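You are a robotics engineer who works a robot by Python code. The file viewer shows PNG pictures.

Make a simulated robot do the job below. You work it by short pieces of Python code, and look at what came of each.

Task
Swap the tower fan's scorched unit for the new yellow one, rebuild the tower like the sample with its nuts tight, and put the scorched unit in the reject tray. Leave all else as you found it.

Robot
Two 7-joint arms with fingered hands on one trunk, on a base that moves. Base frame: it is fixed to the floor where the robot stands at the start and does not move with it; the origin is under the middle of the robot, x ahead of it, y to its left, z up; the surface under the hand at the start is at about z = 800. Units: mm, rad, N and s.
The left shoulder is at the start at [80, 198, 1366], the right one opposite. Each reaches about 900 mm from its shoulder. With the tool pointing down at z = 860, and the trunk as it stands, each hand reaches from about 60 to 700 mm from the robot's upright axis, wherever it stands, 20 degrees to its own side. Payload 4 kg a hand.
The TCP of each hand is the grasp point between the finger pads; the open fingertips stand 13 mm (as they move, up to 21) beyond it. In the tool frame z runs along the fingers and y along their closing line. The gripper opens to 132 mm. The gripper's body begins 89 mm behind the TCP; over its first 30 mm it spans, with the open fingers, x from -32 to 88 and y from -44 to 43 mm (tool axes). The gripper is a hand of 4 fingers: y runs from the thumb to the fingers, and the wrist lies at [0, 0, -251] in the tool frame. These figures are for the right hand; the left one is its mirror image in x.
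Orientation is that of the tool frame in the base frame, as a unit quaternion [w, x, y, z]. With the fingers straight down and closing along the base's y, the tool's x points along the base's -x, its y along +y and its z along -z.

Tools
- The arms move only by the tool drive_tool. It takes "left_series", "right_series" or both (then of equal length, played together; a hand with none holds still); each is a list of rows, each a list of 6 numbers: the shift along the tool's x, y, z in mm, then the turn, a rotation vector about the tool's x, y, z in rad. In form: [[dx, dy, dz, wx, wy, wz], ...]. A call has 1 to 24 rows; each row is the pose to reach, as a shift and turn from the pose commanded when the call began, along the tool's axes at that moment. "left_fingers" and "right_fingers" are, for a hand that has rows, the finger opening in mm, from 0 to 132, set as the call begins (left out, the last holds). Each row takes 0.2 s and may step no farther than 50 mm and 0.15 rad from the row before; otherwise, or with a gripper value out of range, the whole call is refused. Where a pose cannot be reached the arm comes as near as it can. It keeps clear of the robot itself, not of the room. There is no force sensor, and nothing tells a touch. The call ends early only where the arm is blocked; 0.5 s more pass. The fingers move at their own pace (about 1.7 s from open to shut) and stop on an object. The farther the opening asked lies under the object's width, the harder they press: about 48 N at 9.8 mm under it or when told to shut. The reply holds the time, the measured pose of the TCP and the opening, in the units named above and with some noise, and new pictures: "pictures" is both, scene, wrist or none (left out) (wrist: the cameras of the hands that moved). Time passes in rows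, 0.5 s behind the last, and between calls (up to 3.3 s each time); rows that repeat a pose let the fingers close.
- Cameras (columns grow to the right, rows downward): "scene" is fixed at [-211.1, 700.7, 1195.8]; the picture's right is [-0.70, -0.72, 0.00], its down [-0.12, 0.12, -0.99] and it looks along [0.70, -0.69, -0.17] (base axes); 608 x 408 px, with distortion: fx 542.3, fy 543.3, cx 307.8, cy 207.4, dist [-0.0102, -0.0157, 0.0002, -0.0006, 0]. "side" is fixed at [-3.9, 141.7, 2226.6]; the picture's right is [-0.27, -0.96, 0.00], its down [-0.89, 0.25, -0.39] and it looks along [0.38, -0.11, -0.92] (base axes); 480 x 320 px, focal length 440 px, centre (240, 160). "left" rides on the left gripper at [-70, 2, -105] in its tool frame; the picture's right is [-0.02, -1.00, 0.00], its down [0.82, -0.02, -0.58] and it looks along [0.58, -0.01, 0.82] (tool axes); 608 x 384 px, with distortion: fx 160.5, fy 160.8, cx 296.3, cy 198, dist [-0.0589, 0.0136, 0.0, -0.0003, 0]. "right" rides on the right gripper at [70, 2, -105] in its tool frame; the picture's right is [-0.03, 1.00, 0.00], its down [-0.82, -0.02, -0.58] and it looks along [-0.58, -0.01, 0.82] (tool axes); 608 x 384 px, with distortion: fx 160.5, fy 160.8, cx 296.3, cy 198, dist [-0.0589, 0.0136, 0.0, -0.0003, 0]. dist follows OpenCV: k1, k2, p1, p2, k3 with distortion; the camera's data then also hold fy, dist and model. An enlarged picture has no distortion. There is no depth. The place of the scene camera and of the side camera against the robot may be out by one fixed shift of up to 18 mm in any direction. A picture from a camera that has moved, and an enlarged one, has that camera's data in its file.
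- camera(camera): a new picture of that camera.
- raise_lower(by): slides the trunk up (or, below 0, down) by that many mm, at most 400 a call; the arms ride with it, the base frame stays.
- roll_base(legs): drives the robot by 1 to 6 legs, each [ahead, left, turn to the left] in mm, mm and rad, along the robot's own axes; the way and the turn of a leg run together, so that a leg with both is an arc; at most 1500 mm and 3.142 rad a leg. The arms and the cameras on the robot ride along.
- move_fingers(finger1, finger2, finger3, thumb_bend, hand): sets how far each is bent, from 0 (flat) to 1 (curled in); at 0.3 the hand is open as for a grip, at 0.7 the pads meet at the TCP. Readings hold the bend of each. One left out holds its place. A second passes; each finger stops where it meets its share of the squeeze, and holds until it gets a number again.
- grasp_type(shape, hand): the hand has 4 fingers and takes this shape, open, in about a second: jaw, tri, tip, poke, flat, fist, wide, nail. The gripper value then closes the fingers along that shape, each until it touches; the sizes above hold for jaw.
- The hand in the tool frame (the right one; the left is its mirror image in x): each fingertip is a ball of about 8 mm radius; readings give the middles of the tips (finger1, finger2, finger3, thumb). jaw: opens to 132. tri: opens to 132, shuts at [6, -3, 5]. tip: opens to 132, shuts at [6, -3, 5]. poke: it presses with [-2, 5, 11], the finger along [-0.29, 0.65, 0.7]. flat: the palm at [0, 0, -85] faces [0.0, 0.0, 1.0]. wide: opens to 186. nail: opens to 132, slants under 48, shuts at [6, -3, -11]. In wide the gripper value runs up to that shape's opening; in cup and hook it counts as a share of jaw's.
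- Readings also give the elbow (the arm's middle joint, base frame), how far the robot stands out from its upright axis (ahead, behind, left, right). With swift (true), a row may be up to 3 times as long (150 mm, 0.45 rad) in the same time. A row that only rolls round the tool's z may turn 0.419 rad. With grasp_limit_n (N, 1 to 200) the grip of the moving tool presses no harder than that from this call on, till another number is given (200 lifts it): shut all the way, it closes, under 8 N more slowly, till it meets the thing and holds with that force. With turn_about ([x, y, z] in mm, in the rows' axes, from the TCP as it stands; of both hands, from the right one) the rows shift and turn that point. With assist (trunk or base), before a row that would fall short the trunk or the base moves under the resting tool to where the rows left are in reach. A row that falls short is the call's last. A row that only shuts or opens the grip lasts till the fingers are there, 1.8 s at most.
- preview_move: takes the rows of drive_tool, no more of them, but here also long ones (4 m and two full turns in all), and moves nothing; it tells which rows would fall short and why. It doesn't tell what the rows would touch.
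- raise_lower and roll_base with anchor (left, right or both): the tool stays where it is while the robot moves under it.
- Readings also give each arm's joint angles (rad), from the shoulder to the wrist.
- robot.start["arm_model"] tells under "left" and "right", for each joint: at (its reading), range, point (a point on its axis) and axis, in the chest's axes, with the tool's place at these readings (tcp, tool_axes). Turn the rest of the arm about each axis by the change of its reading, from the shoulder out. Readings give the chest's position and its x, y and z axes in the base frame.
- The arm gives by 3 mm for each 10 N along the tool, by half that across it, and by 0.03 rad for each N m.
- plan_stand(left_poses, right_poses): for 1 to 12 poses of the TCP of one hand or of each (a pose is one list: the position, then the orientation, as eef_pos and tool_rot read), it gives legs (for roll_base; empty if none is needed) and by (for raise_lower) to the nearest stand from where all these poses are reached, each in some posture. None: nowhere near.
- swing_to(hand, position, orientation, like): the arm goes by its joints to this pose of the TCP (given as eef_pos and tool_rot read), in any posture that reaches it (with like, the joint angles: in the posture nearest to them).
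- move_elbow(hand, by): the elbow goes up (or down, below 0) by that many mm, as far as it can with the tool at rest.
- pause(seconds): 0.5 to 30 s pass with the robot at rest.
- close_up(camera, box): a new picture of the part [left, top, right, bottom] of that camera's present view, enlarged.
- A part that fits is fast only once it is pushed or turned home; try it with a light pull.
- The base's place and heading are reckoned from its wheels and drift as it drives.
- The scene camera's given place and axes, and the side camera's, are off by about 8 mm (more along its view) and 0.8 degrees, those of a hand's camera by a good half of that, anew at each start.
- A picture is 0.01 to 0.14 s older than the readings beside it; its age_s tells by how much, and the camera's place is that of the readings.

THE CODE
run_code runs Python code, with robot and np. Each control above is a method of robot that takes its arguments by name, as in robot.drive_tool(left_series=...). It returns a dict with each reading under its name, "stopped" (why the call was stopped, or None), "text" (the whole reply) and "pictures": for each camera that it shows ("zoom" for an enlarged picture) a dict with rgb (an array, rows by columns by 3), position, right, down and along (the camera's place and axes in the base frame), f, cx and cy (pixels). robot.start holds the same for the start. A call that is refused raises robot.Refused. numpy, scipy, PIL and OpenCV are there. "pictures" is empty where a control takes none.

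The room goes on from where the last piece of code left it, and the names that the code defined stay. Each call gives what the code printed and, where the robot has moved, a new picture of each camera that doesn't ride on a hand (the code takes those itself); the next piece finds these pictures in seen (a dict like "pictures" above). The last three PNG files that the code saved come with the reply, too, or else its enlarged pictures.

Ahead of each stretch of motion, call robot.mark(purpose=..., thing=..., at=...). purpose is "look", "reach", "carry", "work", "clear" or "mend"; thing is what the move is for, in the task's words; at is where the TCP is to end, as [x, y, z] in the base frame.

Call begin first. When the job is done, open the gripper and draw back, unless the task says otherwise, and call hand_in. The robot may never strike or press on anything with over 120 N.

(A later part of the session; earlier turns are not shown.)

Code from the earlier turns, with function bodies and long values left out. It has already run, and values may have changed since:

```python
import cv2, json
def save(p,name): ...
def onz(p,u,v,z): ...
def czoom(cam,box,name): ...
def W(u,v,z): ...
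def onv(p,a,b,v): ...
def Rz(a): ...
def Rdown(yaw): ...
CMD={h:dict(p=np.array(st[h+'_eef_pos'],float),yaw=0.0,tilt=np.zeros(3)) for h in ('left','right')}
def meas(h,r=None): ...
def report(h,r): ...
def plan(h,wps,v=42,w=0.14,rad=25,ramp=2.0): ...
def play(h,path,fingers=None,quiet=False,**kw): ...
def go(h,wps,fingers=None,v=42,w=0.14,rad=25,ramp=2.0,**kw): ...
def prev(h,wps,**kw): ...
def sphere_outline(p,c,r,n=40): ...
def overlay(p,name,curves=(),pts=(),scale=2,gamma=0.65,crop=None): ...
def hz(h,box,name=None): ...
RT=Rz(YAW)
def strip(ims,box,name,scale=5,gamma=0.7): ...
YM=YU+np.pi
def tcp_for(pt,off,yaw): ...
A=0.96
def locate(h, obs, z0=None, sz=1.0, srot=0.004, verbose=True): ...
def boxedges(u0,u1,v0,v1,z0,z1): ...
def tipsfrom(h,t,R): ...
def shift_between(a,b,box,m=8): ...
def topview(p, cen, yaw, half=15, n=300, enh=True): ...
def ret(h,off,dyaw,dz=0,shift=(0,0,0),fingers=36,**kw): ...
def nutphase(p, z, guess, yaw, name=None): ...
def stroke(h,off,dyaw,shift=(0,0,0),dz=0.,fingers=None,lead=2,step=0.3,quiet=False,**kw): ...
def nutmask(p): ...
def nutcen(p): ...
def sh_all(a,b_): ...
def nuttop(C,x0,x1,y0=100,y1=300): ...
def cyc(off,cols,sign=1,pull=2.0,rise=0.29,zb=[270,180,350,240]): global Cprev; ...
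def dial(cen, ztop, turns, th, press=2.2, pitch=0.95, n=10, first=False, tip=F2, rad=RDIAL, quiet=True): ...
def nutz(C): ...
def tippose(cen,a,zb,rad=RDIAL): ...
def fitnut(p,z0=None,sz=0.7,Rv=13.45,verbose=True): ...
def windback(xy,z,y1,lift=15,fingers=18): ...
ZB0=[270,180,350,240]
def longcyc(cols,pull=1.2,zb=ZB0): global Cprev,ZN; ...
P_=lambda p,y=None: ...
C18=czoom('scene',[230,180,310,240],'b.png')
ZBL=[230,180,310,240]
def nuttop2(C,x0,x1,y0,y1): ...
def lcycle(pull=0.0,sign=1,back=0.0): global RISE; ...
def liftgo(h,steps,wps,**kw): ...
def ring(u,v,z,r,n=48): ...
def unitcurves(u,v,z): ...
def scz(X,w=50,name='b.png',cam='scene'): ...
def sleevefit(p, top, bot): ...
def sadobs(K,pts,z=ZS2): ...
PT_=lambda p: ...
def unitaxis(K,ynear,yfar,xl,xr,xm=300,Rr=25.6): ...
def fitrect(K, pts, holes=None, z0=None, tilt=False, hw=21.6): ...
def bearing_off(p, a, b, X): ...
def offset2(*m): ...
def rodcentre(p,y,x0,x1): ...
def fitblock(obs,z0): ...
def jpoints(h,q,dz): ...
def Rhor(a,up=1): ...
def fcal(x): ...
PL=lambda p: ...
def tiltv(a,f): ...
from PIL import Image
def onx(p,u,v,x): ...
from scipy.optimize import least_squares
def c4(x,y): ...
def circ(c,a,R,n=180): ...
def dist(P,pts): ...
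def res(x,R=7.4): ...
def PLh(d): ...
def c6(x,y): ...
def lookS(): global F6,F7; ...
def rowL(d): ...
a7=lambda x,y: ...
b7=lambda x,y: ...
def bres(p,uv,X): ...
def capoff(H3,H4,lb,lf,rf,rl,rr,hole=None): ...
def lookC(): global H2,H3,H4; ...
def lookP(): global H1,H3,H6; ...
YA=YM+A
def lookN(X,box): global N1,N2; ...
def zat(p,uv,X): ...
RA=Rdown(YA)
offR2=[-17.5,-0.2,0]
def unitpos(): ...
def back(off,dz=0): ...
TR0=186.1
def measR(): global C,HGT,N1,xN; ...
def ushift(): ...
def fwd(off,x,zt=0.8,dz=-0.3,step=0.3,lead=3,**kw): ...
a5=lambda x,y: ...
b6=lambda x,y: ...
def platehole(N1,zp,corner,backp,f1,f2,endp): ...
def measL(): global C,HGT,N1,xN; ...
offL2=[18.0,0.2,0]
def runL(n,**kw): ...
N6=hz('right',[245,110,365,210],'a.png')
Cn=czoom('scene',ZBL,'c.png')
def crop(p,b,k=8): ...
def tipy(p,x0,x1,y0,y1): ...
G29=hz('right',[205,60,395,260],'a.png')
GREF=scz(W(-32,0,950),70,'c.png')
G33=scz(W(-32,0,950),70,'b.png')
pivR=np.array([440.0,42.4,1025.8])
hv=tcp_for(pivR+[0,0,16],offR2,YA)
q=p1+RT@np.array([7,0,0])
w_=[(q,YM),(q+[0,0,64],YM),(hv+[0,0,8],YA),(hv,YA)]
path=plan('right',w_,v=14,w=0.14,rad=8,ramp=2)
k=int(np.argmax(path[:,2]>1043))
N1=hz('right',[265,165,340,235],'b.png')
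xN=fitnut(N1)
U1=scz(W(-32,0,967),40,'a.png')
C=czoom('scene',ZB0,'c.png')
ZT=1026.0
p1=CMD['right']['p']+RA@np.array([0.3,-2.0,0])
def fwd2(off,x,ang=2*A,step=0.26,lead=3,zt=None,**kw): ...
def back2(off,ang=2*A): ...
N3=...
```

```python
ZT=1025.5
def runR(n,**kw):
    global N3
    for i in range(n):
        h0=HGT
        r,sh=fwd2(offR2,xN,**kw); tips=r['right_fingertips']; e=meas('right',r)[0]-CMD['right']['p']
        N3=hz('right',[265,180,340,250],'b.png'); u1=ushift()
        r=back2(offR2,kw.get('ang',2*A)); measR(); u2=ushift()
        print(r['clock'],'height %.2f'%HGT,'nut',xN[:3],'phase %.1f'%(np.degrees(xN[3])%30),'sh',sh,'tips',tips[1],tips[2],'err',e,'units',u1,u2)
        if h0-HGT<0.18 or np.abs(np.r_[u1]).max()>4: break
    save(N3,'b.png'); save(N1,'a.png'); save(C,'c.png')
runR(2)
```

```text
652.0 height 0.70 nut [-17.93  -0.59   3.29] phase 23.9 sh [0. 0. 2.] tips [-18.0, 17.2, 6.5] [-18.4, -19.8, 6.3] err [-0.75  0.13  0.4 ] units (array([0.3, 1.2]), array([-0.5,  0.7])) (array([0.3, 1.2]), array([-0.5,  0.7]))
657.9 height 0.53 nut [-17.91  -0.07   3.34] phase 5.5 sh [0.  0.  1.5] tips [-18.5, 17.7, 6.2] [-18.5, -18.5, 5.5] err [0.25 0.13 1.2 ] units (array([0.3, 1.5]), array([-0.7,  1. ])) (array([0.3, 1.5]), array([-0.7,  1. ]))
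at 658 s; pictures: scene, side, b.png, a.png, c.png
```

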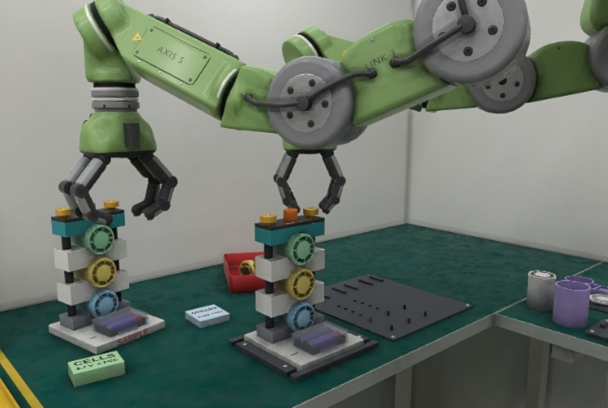

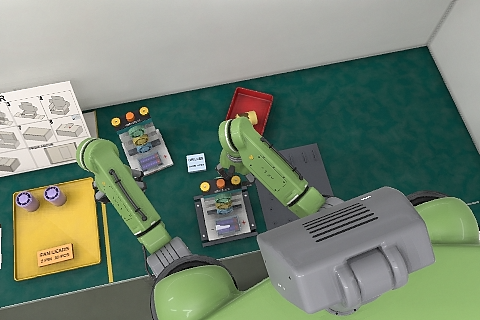

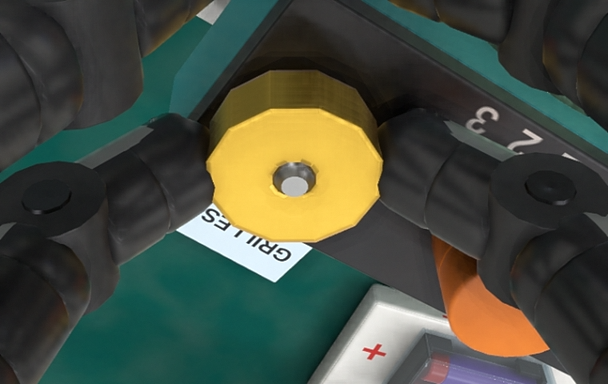

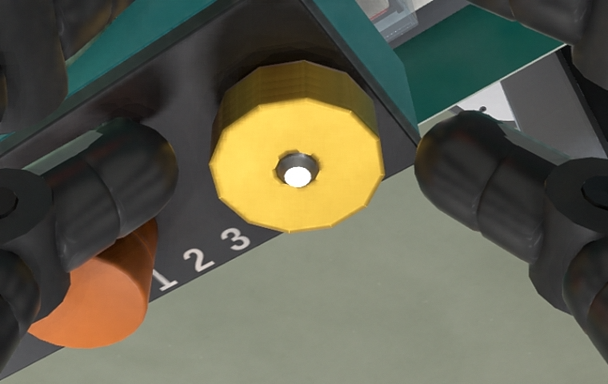

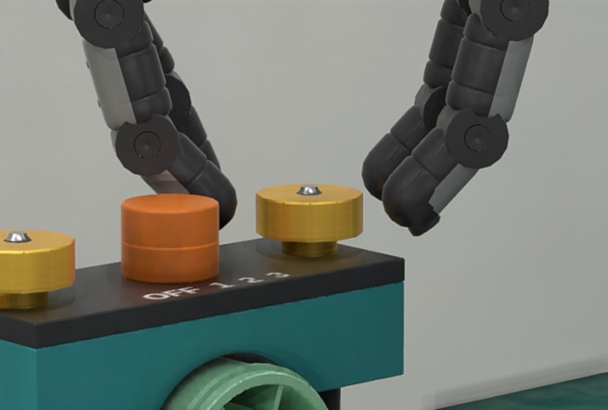

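```python
def edge(p,x0,x1,y0,y1,thr,ch=lambda a:a[...,0]-a[...,2],rising=True):
    a=ch(p['rgb'][y0:y1,x0:x1].astype(float)).mean(1)
    if not rising: a=-a; thr=-thr
    i=int(np.argmax(a>thr)); return y0+i-1+(thr-a[i-1])/(a[i]-a[i-1])
def protr(X,name='b.png'):
    Z=scz(X,20,name); return Z
PR0=protr(W(0,-47,1024),'d.png')
runR(1)
PR1=protr(W(0,-47,1024),'d.png')
im=Image.new('RGB',(608,820)); im.paste(Image.fromarray(PR0['rgb']),(0,0)); im.paste(Image.fromarray(PR1['rgb']),(0,410)); im.save('c.png')
save(N3,'b.png'); save(N1,'a.png')
```

```text
663.6 height 0.36 nut [-17.77  -0.47   3.23] phase 14.9 sh [0.  0.  1.5] tips [-17.4, 17.5, 6.0] [-17.0, -19.5, 5.4] err [-0.25  0.43  0.7 ] units (array([1.7, 2.3]), array([0.7, 1.8])) (array([1.2, 2.2]), array([0.3, 1.7]))
at 664 s; pictures: scene, side, c.png, b.png, a.png
```

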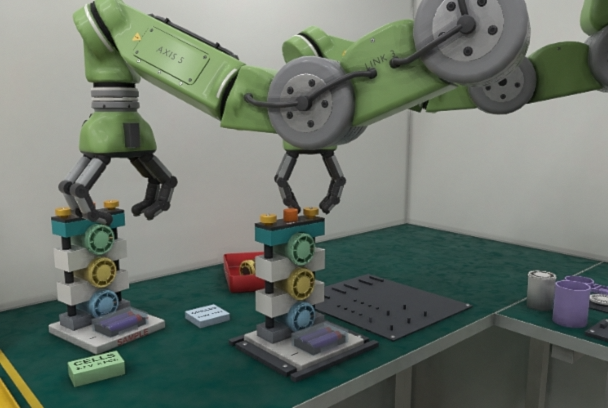

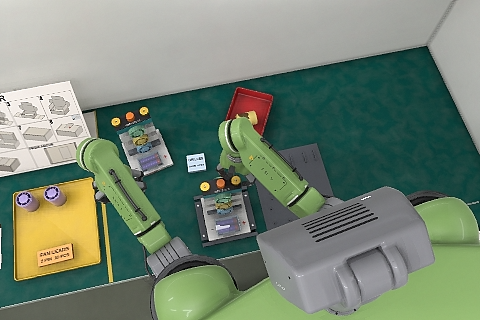

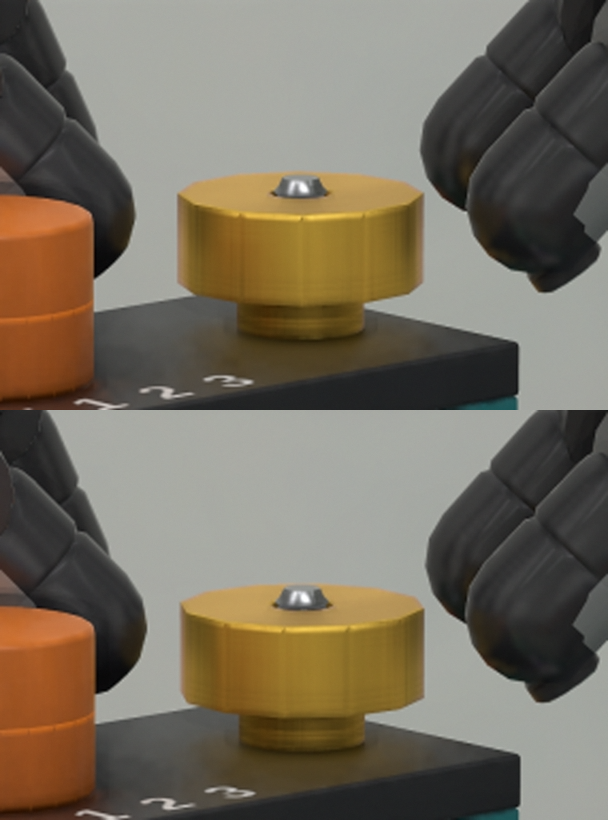

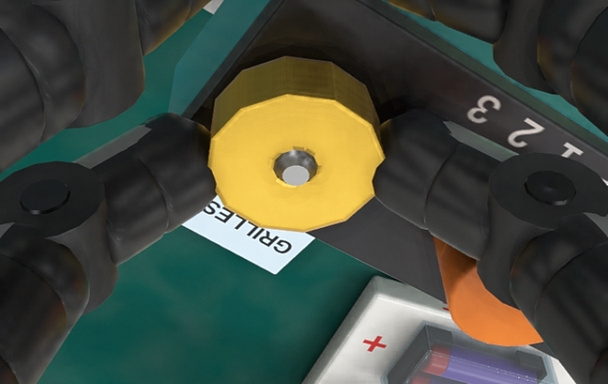

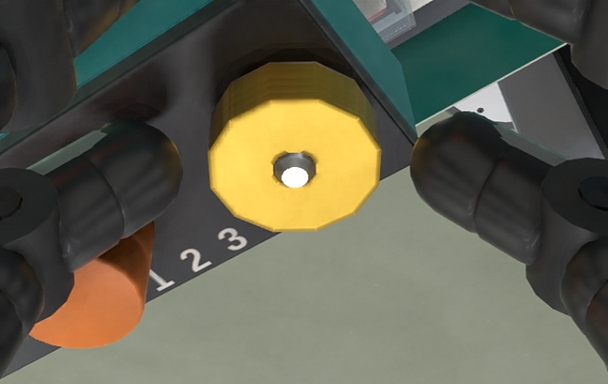

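```python
def dz_between(P,Q,nutbox=(190,205,410,312),tipbox=(278,168,322,196)):
    a=shift_between(P,Q,nutbox)[0]; b=shift_between(P,Q,tipbox)[0]; return a,b
print(dz_between(PR0,PR1))
runR(1)
PR2=protr(W(0,-47,1024),'d.png'); print(dz_between(PR1,PR2))
im=Image.new('RGB',(608,820)); im.paste(Image.fromarray(PR1['rgb']),(0,0)); im.paste(Image.fromarray(PR2['rgb']),(0,410)); im.save('c.png')
save(N3,'b.png'); save(N1,'a.png')
```

```text
(array([1.33, 2.  ]), array([1.5 , 0.33]))
669.2 height 0.11 nut [-17.65  -0.24   3.78] phase 5.2 sh [0.  0.  1.5] tips [-18.3, 17.6, 5.5] [-18.3, -18.6, 5.8] err [-1.15 -0.27  1.7 ] units (array([0.7, 1.8]), array([0., 1.])) (array([0.7, 1.8]), array([0.2, 1.2]))
(array([0.33, 1.83]), array([0., 0.]))
at 669 s; pictures: scene, side, c.png, b.png, a.png
```

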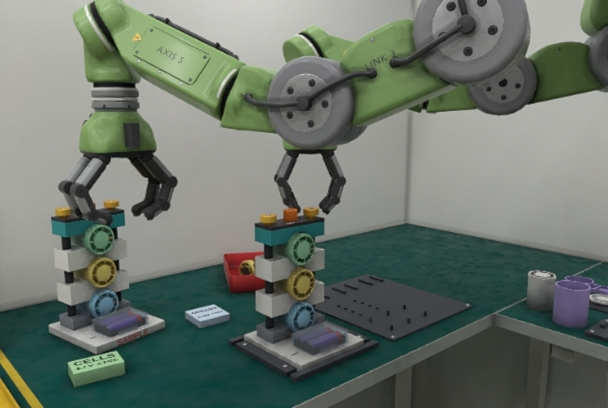

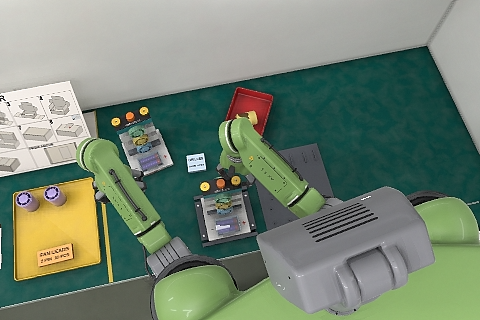

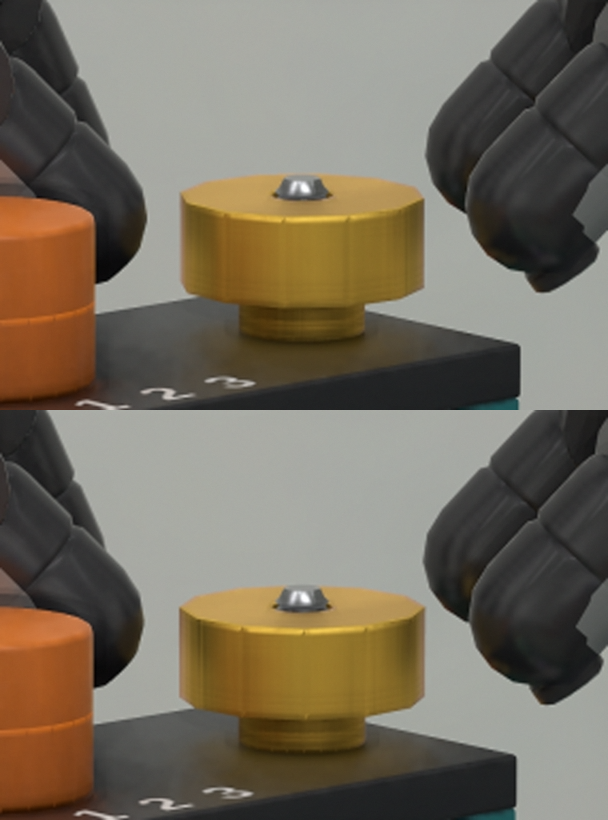

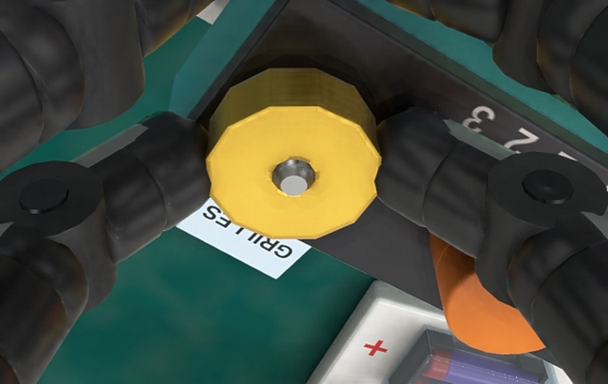

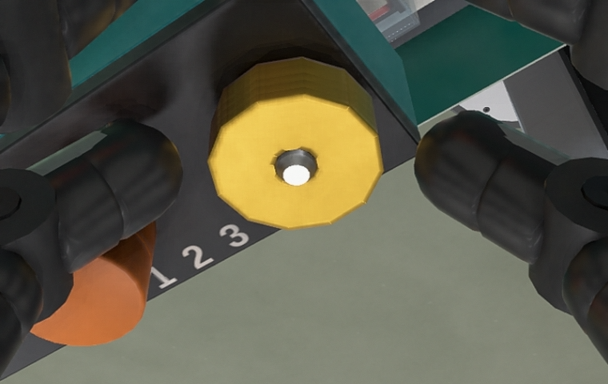

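```python
ZT=1025.2
runR(1)
PR3=protr(W(0,-47,1024),'d.png'); print(dz_between(PR2,PR3))
im=Image.new('RGB',(608,820)); im.paste(Image.fromarray(PR2['rgb']),(0,0)); im.paste(Image.fromarray(PR3['rgb']),(0,410)); im.save('c.png')
save(N3,'b.png'); save(N1,'a.png')
```

```text
675.4 height -0.29 nut [-19.1    1.07   3.29] phase 28.6 sh [0.  0.  1.8] tips [-18.0, 18.5, 6.0] [-17.9, -18.4, 6.1] err [-1.95 -0.47  1.4 ] units (array([1.8, 3.2]), array([1.7, 3.2])) (array([4. , 3.3]), array([3.2, 3. ]))
(array([7.  , 2.83]), array([6.33, 1.5 ]))
at 675 s; pictures: scene, side, c.png, b.png, a.png
```

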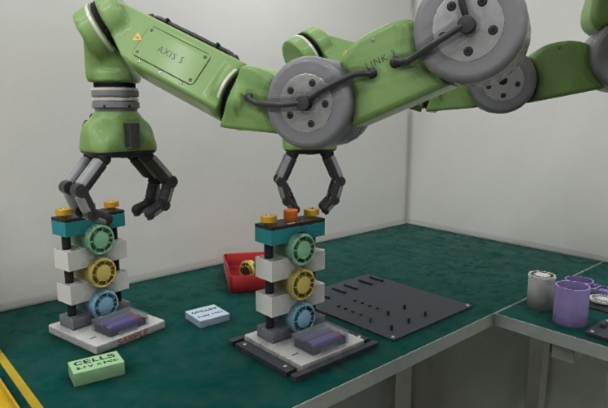

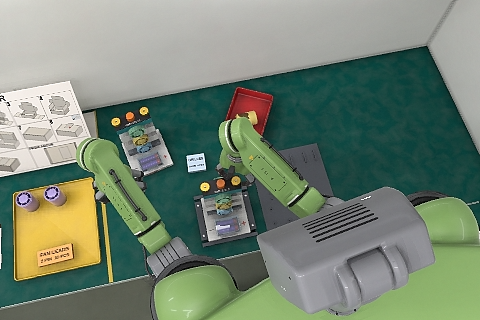

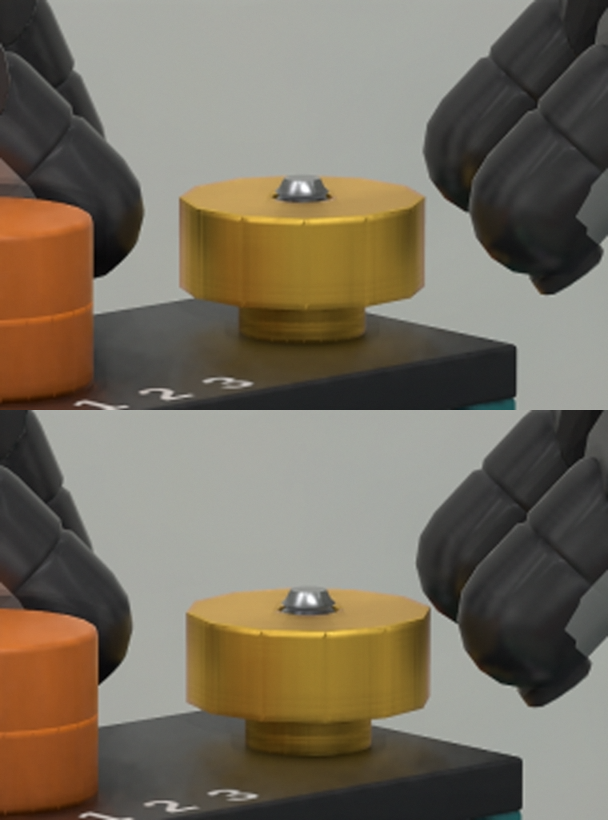

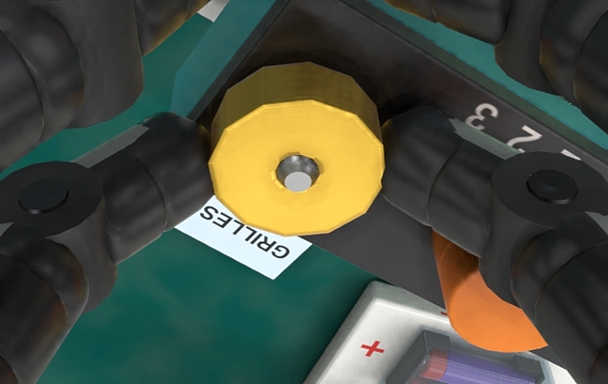

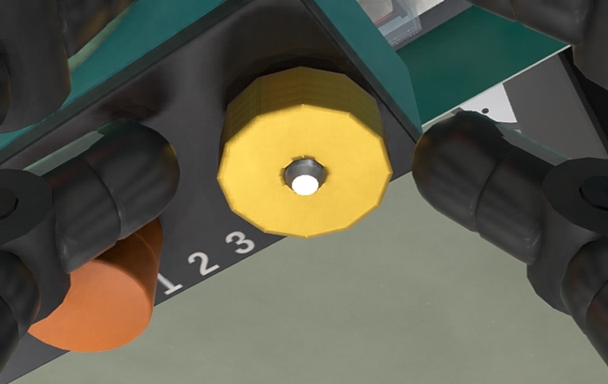

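```python
def phase_closed(p,zt):
    # turn of the nut from its far (unhidden) top edge
    hsv=cv2.cvtColor(p['rgb'],cv2.COLOR_RGB2HSV)
    m=((hsv[...,0]>15)&(hsv[...,0]<32)&(hsv[...,1]>100)&(hsv[...,2]>130)).astype(np.uint8); m=cv2.morphologyEx(m,cv2.MORPH_OPEN,np.ones((3,3),np.uint8))
    cs,_=cv2.findContours(m,cv2.RETR_EXTERNAL,cv2.CHAIN_APPROX_NONE); ctr=np.array([304,192])
    k=min([k[:,0].astype(float) for k in cs if cv2.contourArea(k)>1500],key=lambda k:np.linalg.norm(k.mean(0)-ctr))
    w=k[:,0].max()-k[:,0].min(); pts=k[k[:,1]>k[:,1].max()-0.2*w]
    X=np.array([onz(p,*q,zt)[:2] for q in pts]); g=onz(p,(k[:,0].max()+k[:,0].min())/2,k[:,1].max()-0.42*w,zt)[:2]; best=None
    def f(x):
        d=X-x[:2]; an=(np.arctan2(d[:,1],d[:,0])-x[2])%(np.pi/6)-np.pi/12
        return (np.linalg.norm(d,axis=1)*np.cos(an)-13.35*np.cos(np.pi/12))/0.15
    for ph in np.arange(0,.52,.09):
        s=least_squares(f,np.r_[g,ph],loss='soft_l1',x_scale=[1,1,.1])
        if best is None or s.cost<best.cost: best=s
    return best.x[:2].round(1),round(np.degrees(best.x[2])%30,1)
print(phase_closed(N3,2.5),phase_closed(N1,3.3))
r,sh=fwd2(offR2,xN,ang=0.7,step=0.14,lead=4); print(sh,r['right_fingertips'])
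N3=hz('right',[265,180,340,250],'b.png'); print(phase_closed(N3,2.5),ushift())
save(N3,'b.png'); C=czoom('scene',ZB0,'c.png'); B1=czoom('scene',[220,295,380,402],'a.png')
```

```text
(array([-17.9,   0.1]), np.float64(9.0)) (array([-19.1,   1.1]), np.float64(28.6))
[-1.12  0.89  1.5 ] [[18.6, 3.0, -1.5], [-18.7, 18.4, 3.9], [-18.0, -17.1, 4.7], [18.6, -7.8, 0.4]]
(array([-19.8,  -0. ]), np.float64(26.6)) (array([4. , 3.7]), array([3. , 3.2]))
at 678 s; pictures: scene, side, b.png, c.png, a.png
```

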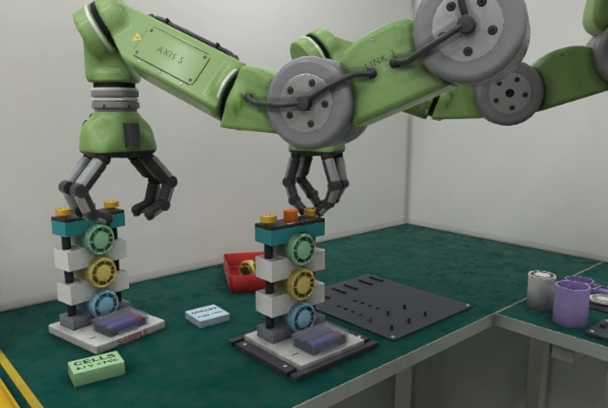

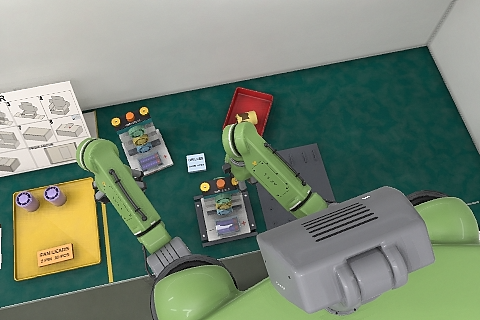

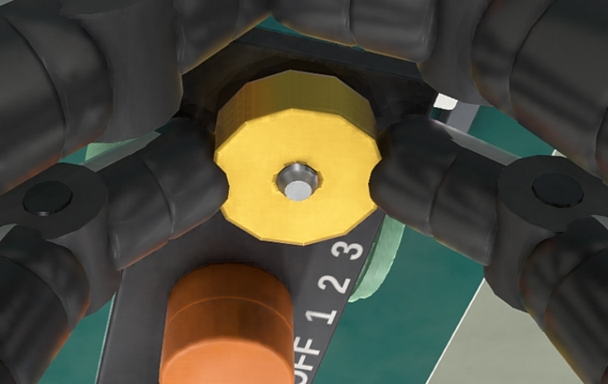

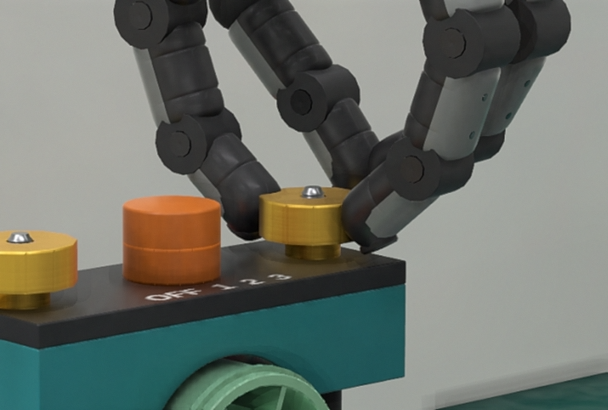

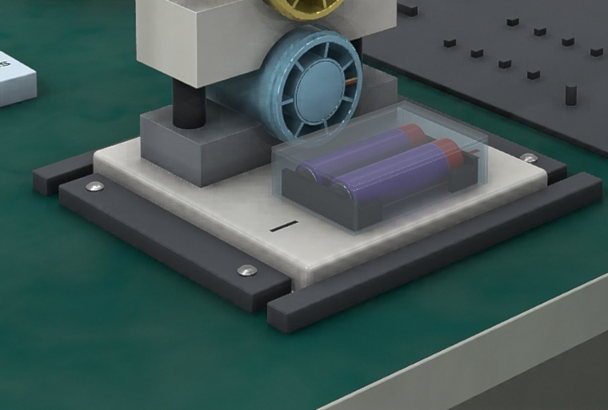

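```python
for k in range(2):
    r=stroke('right',offR2,-(2*A-0.7)/2,lead=0,step=0.14,quiet=True)
    N3=hz('right',[265,180,340,250],'b.png'); ph=phase_closed(N3,2.5); u=ushift()
    print(r['clock'],ph,u,r['right_fingertips'][1:3]); report('right',r)
    if np.abs(np.r_[u]).max()>7: break
save(N3,'b.png'); C=czoom('scene',ZB0,'c.png'); B1=czoom('scene',[220,295,380,402],'a.png')
```

```text
679.4 (array([-19.7,  -0.6]), np.float64(24.9)) (array([4. , 3.8]), array([3. , 3.5])) [[-18.7, 18.4, 3.9], [-17.7, -17.9, 5.5]]
right t=679.4 stop=None pos [ 432.4   26.7 1026.4] T[  -7.87  -61.9  1026.4 ] err [-1.02 -0.72  1.2 ] roterr(mrad) [-1.67 -1.1   5.43] yaw 1.17 grip 19.9 q [-0.57 -0.24  1.19  0.99  2.14  2.52 -0.04] chest z 1432.5
   tips [[18.6, 3.0, -1.5], [-18.7, 18.4, 3.9], [-17.7, -17.9, 5.5], [17.6, -8.7, 0.4]] bend [0.74, 0.65, 0.64, 0.66]
681.1 (array([-16.1,  -0.4]), np.float64(12.1)) (array([6.2, 3.7]), array([4.5, 3.2])) [[-18.4, 17.4, 3.8], [-17.7, -17.9, 5.5]]
right t=681.1 stop=None pos [ 427.9   36.  1027.2] T[ -12.87  -52.86 1027.2 ] err [2.38 1.64 2.  ] roterr(mrad) [-1.92 -0.55  0.73] yaw 0.56 grip 18.1 q [-0.59 -0.21  1.11  1.07  2.08  2.6   0.54] chest z 1433.4
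   tips [[18.2, 4.8, 0.3], [-18.4, 17.4, 3.8], [-17.7, -17.9, 5.5], [18.5, -9.6, 1.8]] bend [0.73, 0.65, 0.64, 0.66]
at 681 s; pictures: scene, side, b.png, c.png, a.png
```

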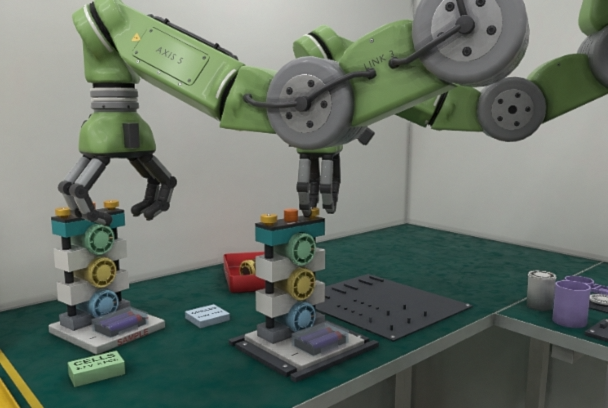

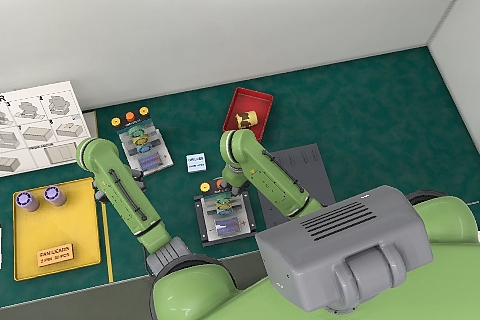

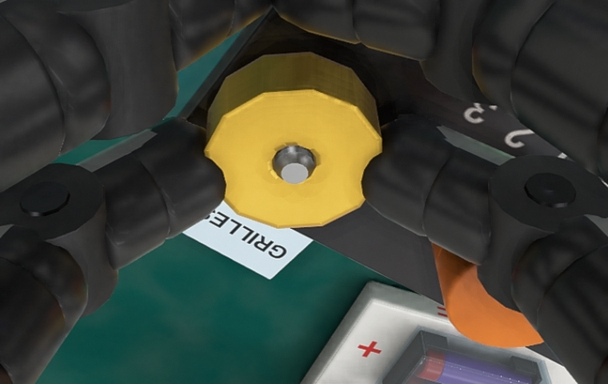

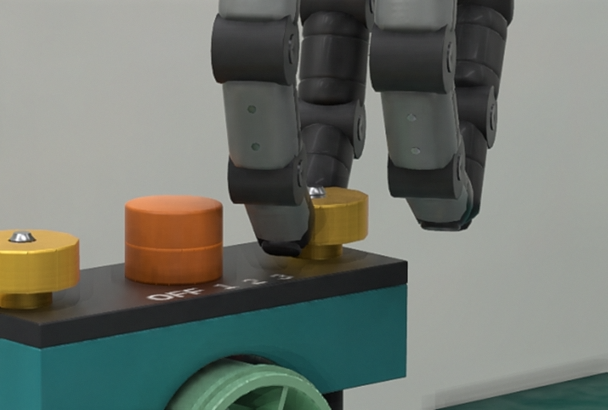

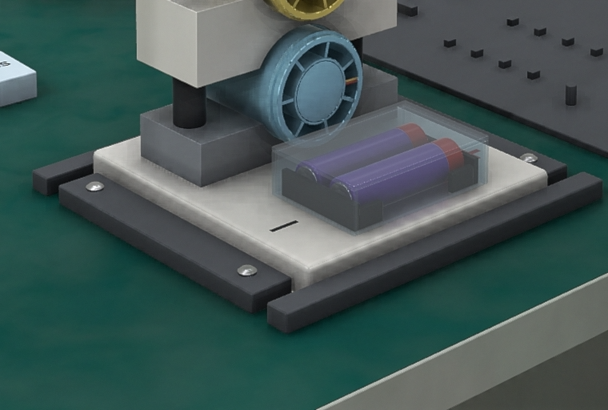

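```python
p1=CMD['right']['p'].copy(); y1=CMD['right']['yaw']
PIVR=p1+Rdown(y1)@np.array(offR2); print(PIVR)
pivL=np.array([446.4,135.0,1025.2])
hv=tcp_for(pivL+[0,0,16],offL2,YA)
w_=[(p1+[0,0,27],y1),(hv+[0,-12,12],YA),(hv,YA)]
prev('right',w_)
robot.mark(purpose='clear',thing='right nut',at=[float(x) for x in p1+[0,0,27]])
r=play('right',[P_(p1,y1),P_(p1+[0,0,0.5],y1),P_(p1+[0,0,2],y1)],fingers=36,quiet=True)
robot.mark(purpose='reach',thing='left nut',at=[float(x) for x in hv-[0,0,16]])
r=go('right',w_,v=18,w=0.145,rad=12,ramp=2)
N1=hz('right',[245,100,365,200],'a.png'); xN=fitnut(N1)
PR4=protr(W(0,-47,1024),'b.png'); print(dz_between(PR3,PR4))
print(ushift())
C=czoom('scene',ZB0,'c.png'); print('height',(TR0-nuttop(C,284,296))/3.85)
save(N1,'a.png'); save(PR4,'b.png')
```

```text
[ 440.48   43.43 1025.2 ]
17 every row is in reach
right fingertips at the last pose, as now bent (base frame): [[443.0, 132.0, 1042.0], [407.0, 144.0, 1038.0], [428.0, 171.0, 1037.0], [451.0, 142.0, 1040.0]]
right t=686.2 stop=None pos [ 431.2  144.9 1041.9] T[ -15.46   56.06 1041.9 ] err [-1.16 -1.36  0.7 ] roterr(mrad) [-5.02  3.85 -1.37] yaw 2.48 grip 34.9 q [-0.78  0.07  1.23  0.51  2.31  2.29 -0.96] chest z 1433.6
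   tips [[18.4, 25.9, 4.8], [-18.1, 25.5, 5.5], [-17.8, -26.9, 5.1], [17.8, -25.9, 5.8]] bend [0.59, 0.59, 0.59, 0.6]
nut top in tool [16.4  -0.97 17.83] phase 26.5 rms 0.06
(array([8.  , 0.83]), array([-0.83,  0.5 ]))
(array([4. , 3.8]), array([3.2, 3.5]))
height -0.4758919241677935
at 686 s; pictures: scene, side, c.png, a.png, b.png
```

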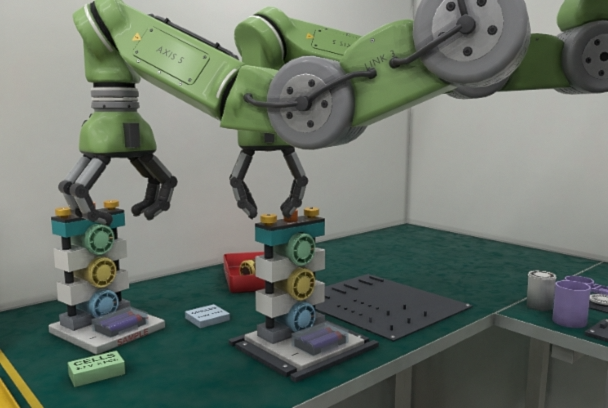

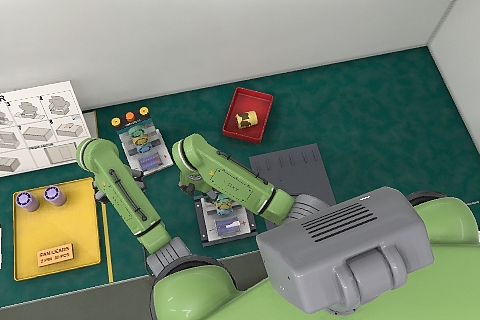

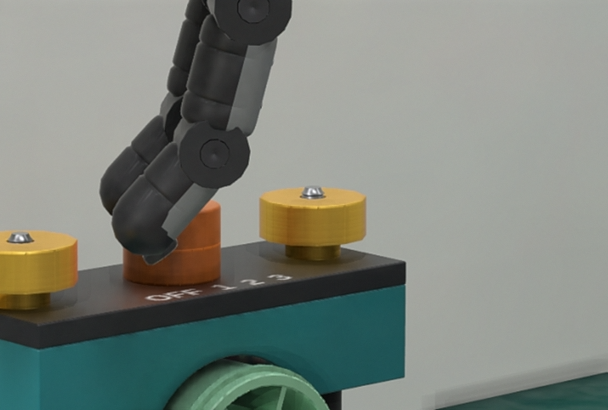

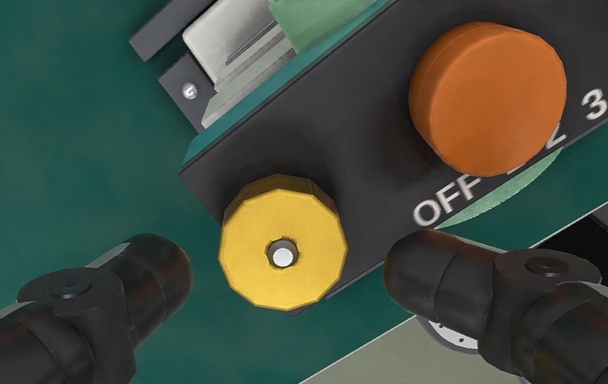

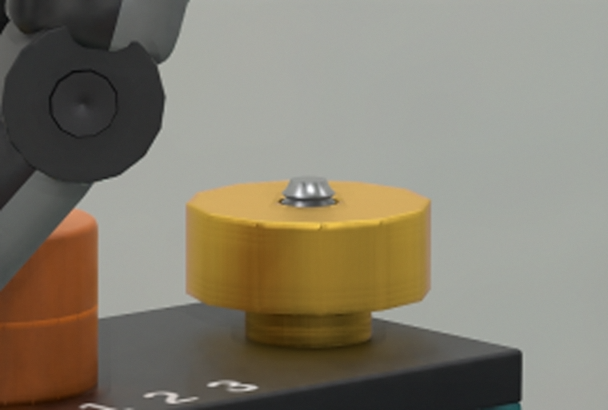

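```python
ZT=1025.5
p1=CMD['right']['p']+RA@np.array([-1.3,-0.9,0]); p1[2]=ZT
r=go('right',[(p1,YA)],v=6)
UREF=unitpos()
measL(); print('height %.2f'%HGT,xN[:3],np.degrees(xN[3])%30)
robot.mark(purpose='work',thing='left nut',at=[float(x) for x in tcp_for(CMD['right']['p']+RA@np.array(offL2),offL2,YM-A)])
def runL2(n,**kw):
    global N3
    for i in range(n):
        h0=HGT; ph0=np.degrees(xN[3])%30
        r,sh=fwd2(offL2,xN,**kw); tips=r['right_fingertips']; e=meas('right',r)[0]-CMD['right']['p']
        N3=hz('right',[245,110,365,210],'b.png'); u1=ushift(); pc=phase_closed(N3,2.5)
        r=back2(offL2,kw.get('ang',2*A)); measL(); u2=ushift()
        print(r['clock'],'height %.2f'%HGT,'nut',xN[:3],'phase %.1f -> closed'%ph0,pc,'-> %.1f'%(np.degrees(xN[3])%30),'sh',sh,'tips',tips[0],tips[3],'err',e,'units',u1,u2)
        if np.abs(np.r_[u1]).max()>5: break
    save(N3,'b.png'); save(N1,'a.png'); save(C,'c.png')
runL2(2)
```

```text
right t=687.3 stop=None pos [ 429.4  145.3 1026. ] T[ -17.28   56.36 1026.  ] err [-2.49 -2.47  0.5 ] roterr(mrad) [-5.02  3.85 -1.37] yaw 2.48 grip 34.9 q [-0.78  0.08  1.19  0.52  2.33  2.25 -0.93] chest z 1433.6
   tips [[18.4, 25.9, 4.8], [-18.1, 25.5, 5.5], [-17.8, -26.9, 5.1], [17.8, -25.9, 5.8]] bend [0.59, 0.59, 0.59, 0.6]
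height 0.62 [17.84  0.32  3.78] 26.105687569136457
694.0 height 0.40 nut [16.87  1.51  5.72] phase 26.1 -> closed (array([18.2, -1.3]), np.float64(6.0)) -> 25.9 sh [0. 0. 0.] tips [18.0, 17.1, 4.3] [17.9, -18.3, 5.1] err [-0.22  0.75  0.7 ] units (array([0. , 0.7]), array([0. , 0.5])) (array([0. , 0.3]), array([0. , 0.3]))
700.2 height -0.17 nut [17.93 -0.35  4.64] phase 25.9 -> closed (array([21.7, -0.2]), np.float64(8.1)) -> 27.6 sh [-0.79  0.92  1.5 ] tips [17.8, 17.8, 4.5] [18.7, -17.7, 4.4] err [1.67 1.68 2.4 ] units (array([ 5. , -1.3]), array([ 2.2, -1.8])) (array([-3.3,  2. ]), array([-3.2,  2.2]))
at 700 s; pictures: scene, side, b.png, a.png, c.png
```

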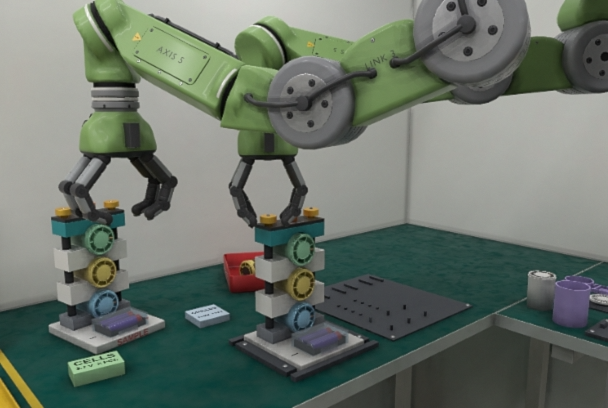

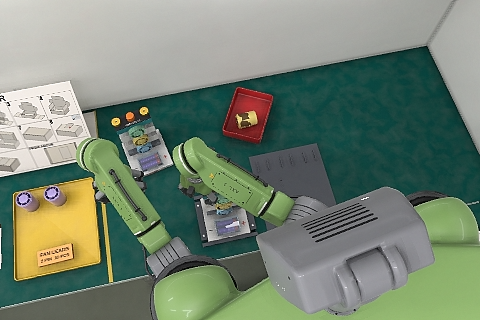

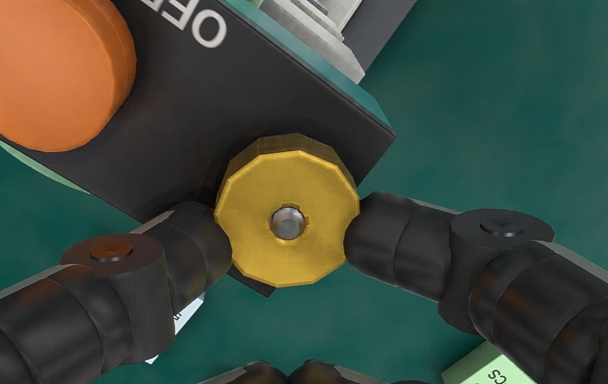

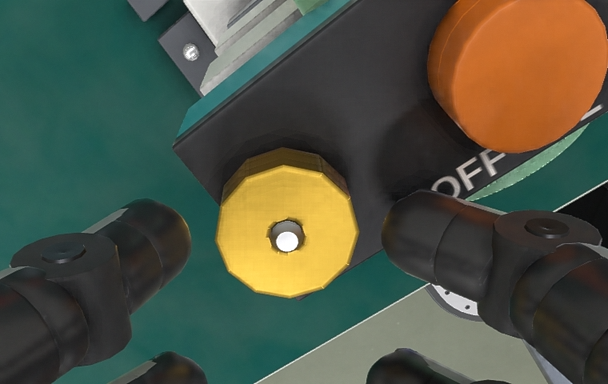

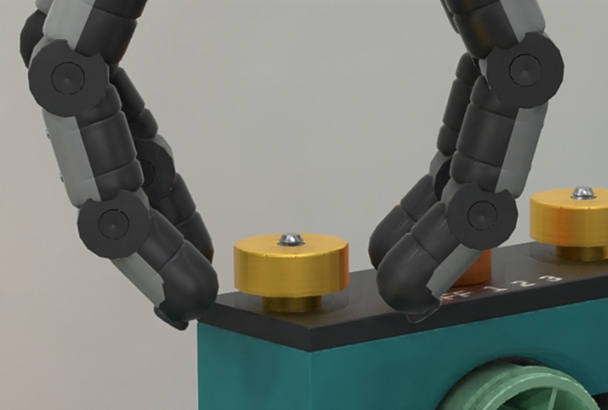

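```python
Cn2=czoom('scene',ZBL,'c.png')
ims=[crop(p,(245,218,355,263)) for p in (C18,Cn,Cn2)]
im=Image.new('RGB',(ims[0].width,ims[0].height*3))
for i,k in enumerate(ims): im.paste(k,(0,i*k.height))
im.save('a.png')
for p in (Cn,Cn2):
    print('tip',shift_between(C18,p,(283,231,299,240),m=5),'front edge',shift_between(C18,p,(285,248,345,262),m=5))
ims=[Image.fromarray(p['rgb']).crop((200,130,380,310)).resize((540,540),Image.LANCZOS) for p in (N6,N1)]
im=Image.new('RGB',(1080,540)); im.paste(ims[0],(0,0)); im.paste(ims[1],(540,0)); im.save('b.png')
```

```text
tip (array([-0.33,  0.  ]), 0.71) front edge (array([-5.  , -2.33]), 0.65)
tip (array([-0.33,  1.67]), 0.78) front edge (array([-5. ,  1.5]), 0.72)
at 700 s; pictures: c.png, a.png, b.png
```

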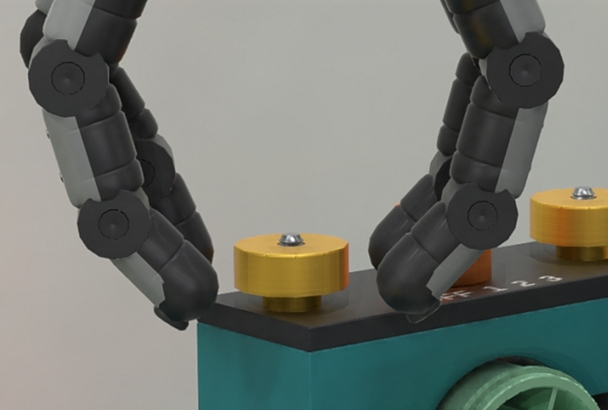

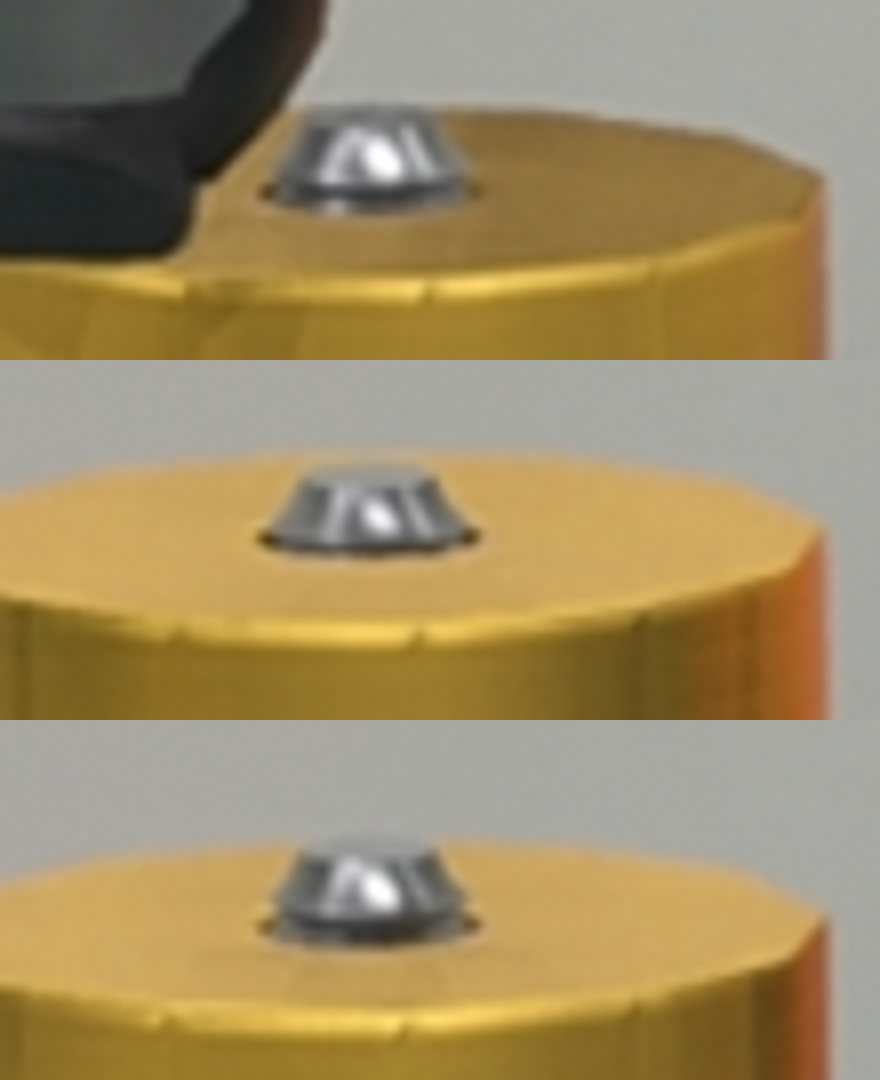

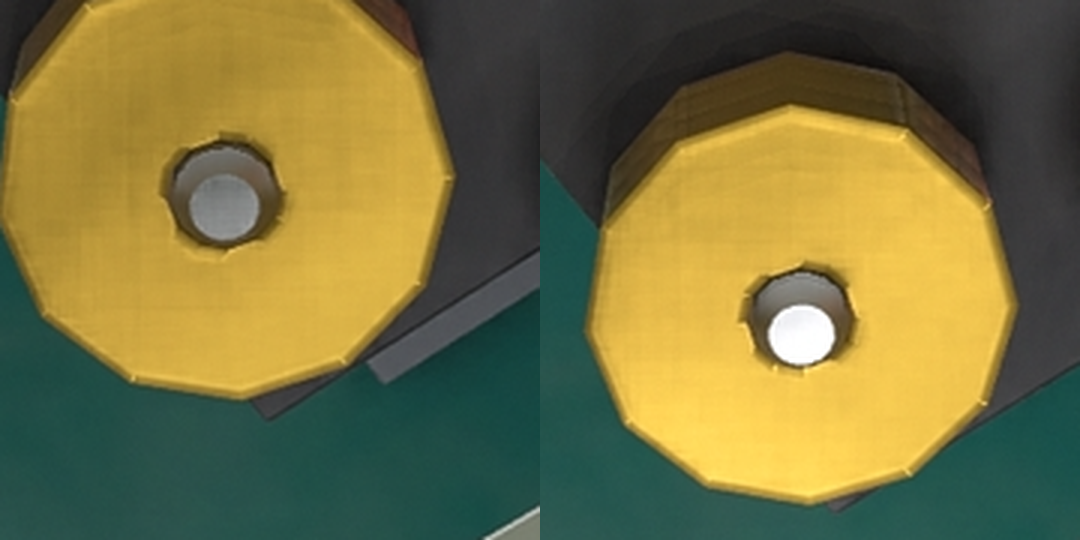

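```python
UREF=unitpos(); ZT=1025.0
print('start phase',np.degrees(xN[3])%30)
r,sh=fwd2(offL2,xN,ang=0.64,step=0.14,lead=4); print(sh,r['right_fingertips']); report('right',r)
N3=hz('right',[245,110,365,210],'b.png'); print(phase_closed(N3,3.5),ushift())
save(N3,'b.png'); C=czoom('scene',ZBL,'c.png')
```

```text
start phase 27.562825924415307
[0. 0. 2.] [[18.2, 17.6, 5.2], [-17.5, 5.3, 1.0], [-18.2, -6.0, 1.0], [17.1, -18.1, 4.9]]
right t=702.6 stop=None pos [ 439.1  154.1 1026.8] T[  -8.07   65.68 1026.8 ] err [-1.1  0.4  1.8] roterr(mrad) [2.8  0.37 5.1 ] yaw 1.84 grip 18.4 q [-0.78  0.15  1.04  0.63  2.3   2.29 -0.33] chest z 1433.3
   tips [[18.2, 17.6, 5.2], [-17.5, 5.3, 1.0], [-18.2, -6.0, 1.0], [17.1, -18.1, 4.9]] bend [0.64, 0.72, 0.72, 0.64]
(array([17.3, -0.4]), np.float64(21.2)) (array([0. , 0.3]), array([0. , 0.2]))
at 703 s; pictures: scene, side, u.png, b.png, c.png
```

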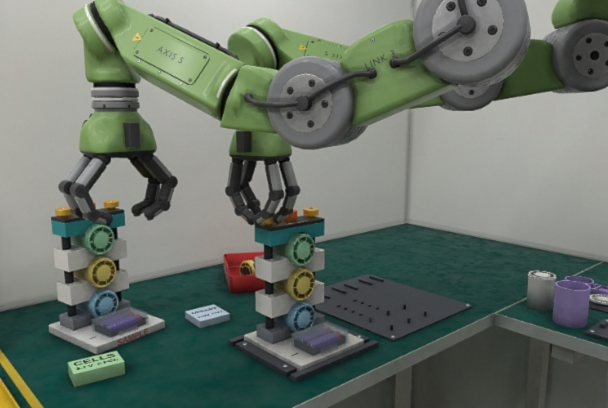

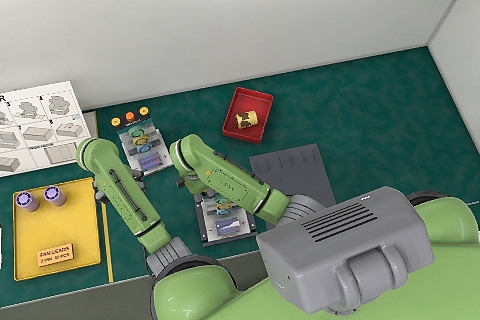

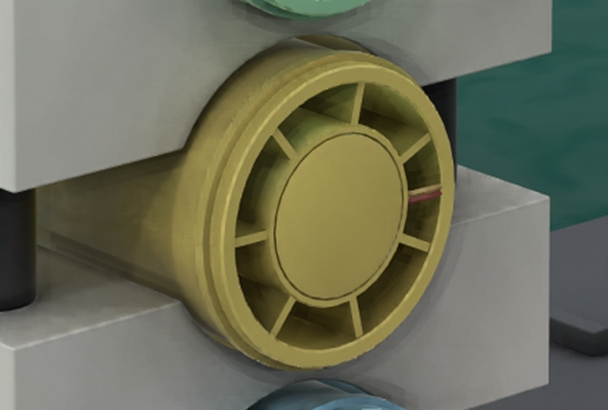

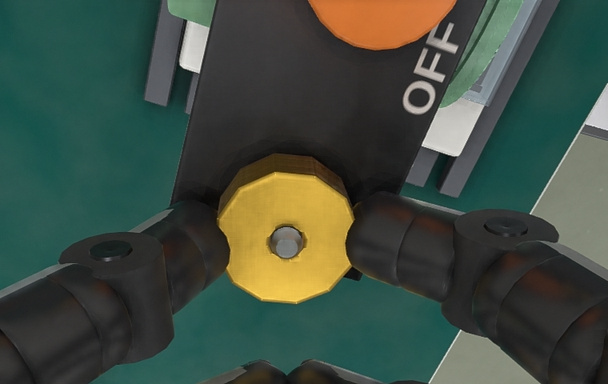

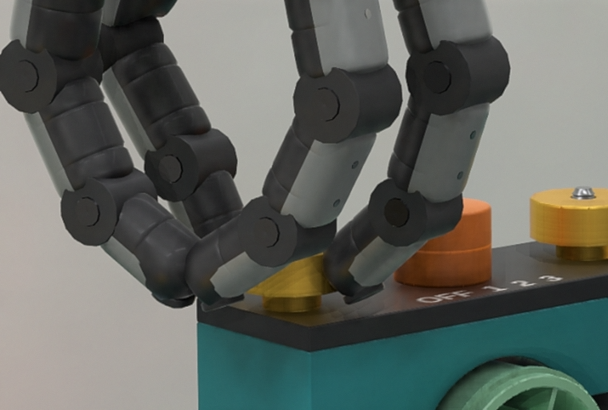

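```python
r=stroke('right',offL2,-0.785,lead=0,step=0.14)
N3b=hz('right',[245,110,365,210],'b.png'); print(phase_closed(N3b,3.5),ushift())
ims=[Image.fromarray(p['rgb']).crop((200,140,380,320)).resize((540,540),Image.LANCZOS) for p in (N1,N3,N3b)]
im=Image.new('RGB',(1620,540))
for i,k in enumerate(ims): im.paste(k,(540*i,0))
im.save('a.png'); C=czoom('scene',ZBL,'c.png')
```

```text
right t=704.5 stop=None pos [ 456.7  152.7 1029.2] T[   9.58   65.23 1029.2 ] err [2.86 0.9  4.2 ] roterr(mrad) [ 1.28 -6.19  8.92] yaw 1.05 grip 17.0 q [-0.75  0.23  0.89  0.74  2.26  2.36  0.38] chest z 1432.6
   tips [[18.2, 12.8, 4.4], [-17.8, 7.5, 2.2], [-18.3, -8.4, 0.6], [18.1, -16.1, 4.0]] bend [0.67, 0.71, 0.71, 0.64]
(array([27.6, -1.4]), np.float64(8.4)) (array([8., 1.]), array([ 8., -8.]))
at 704 s; pictures: scene, side, u.png, a.png, c.png
```

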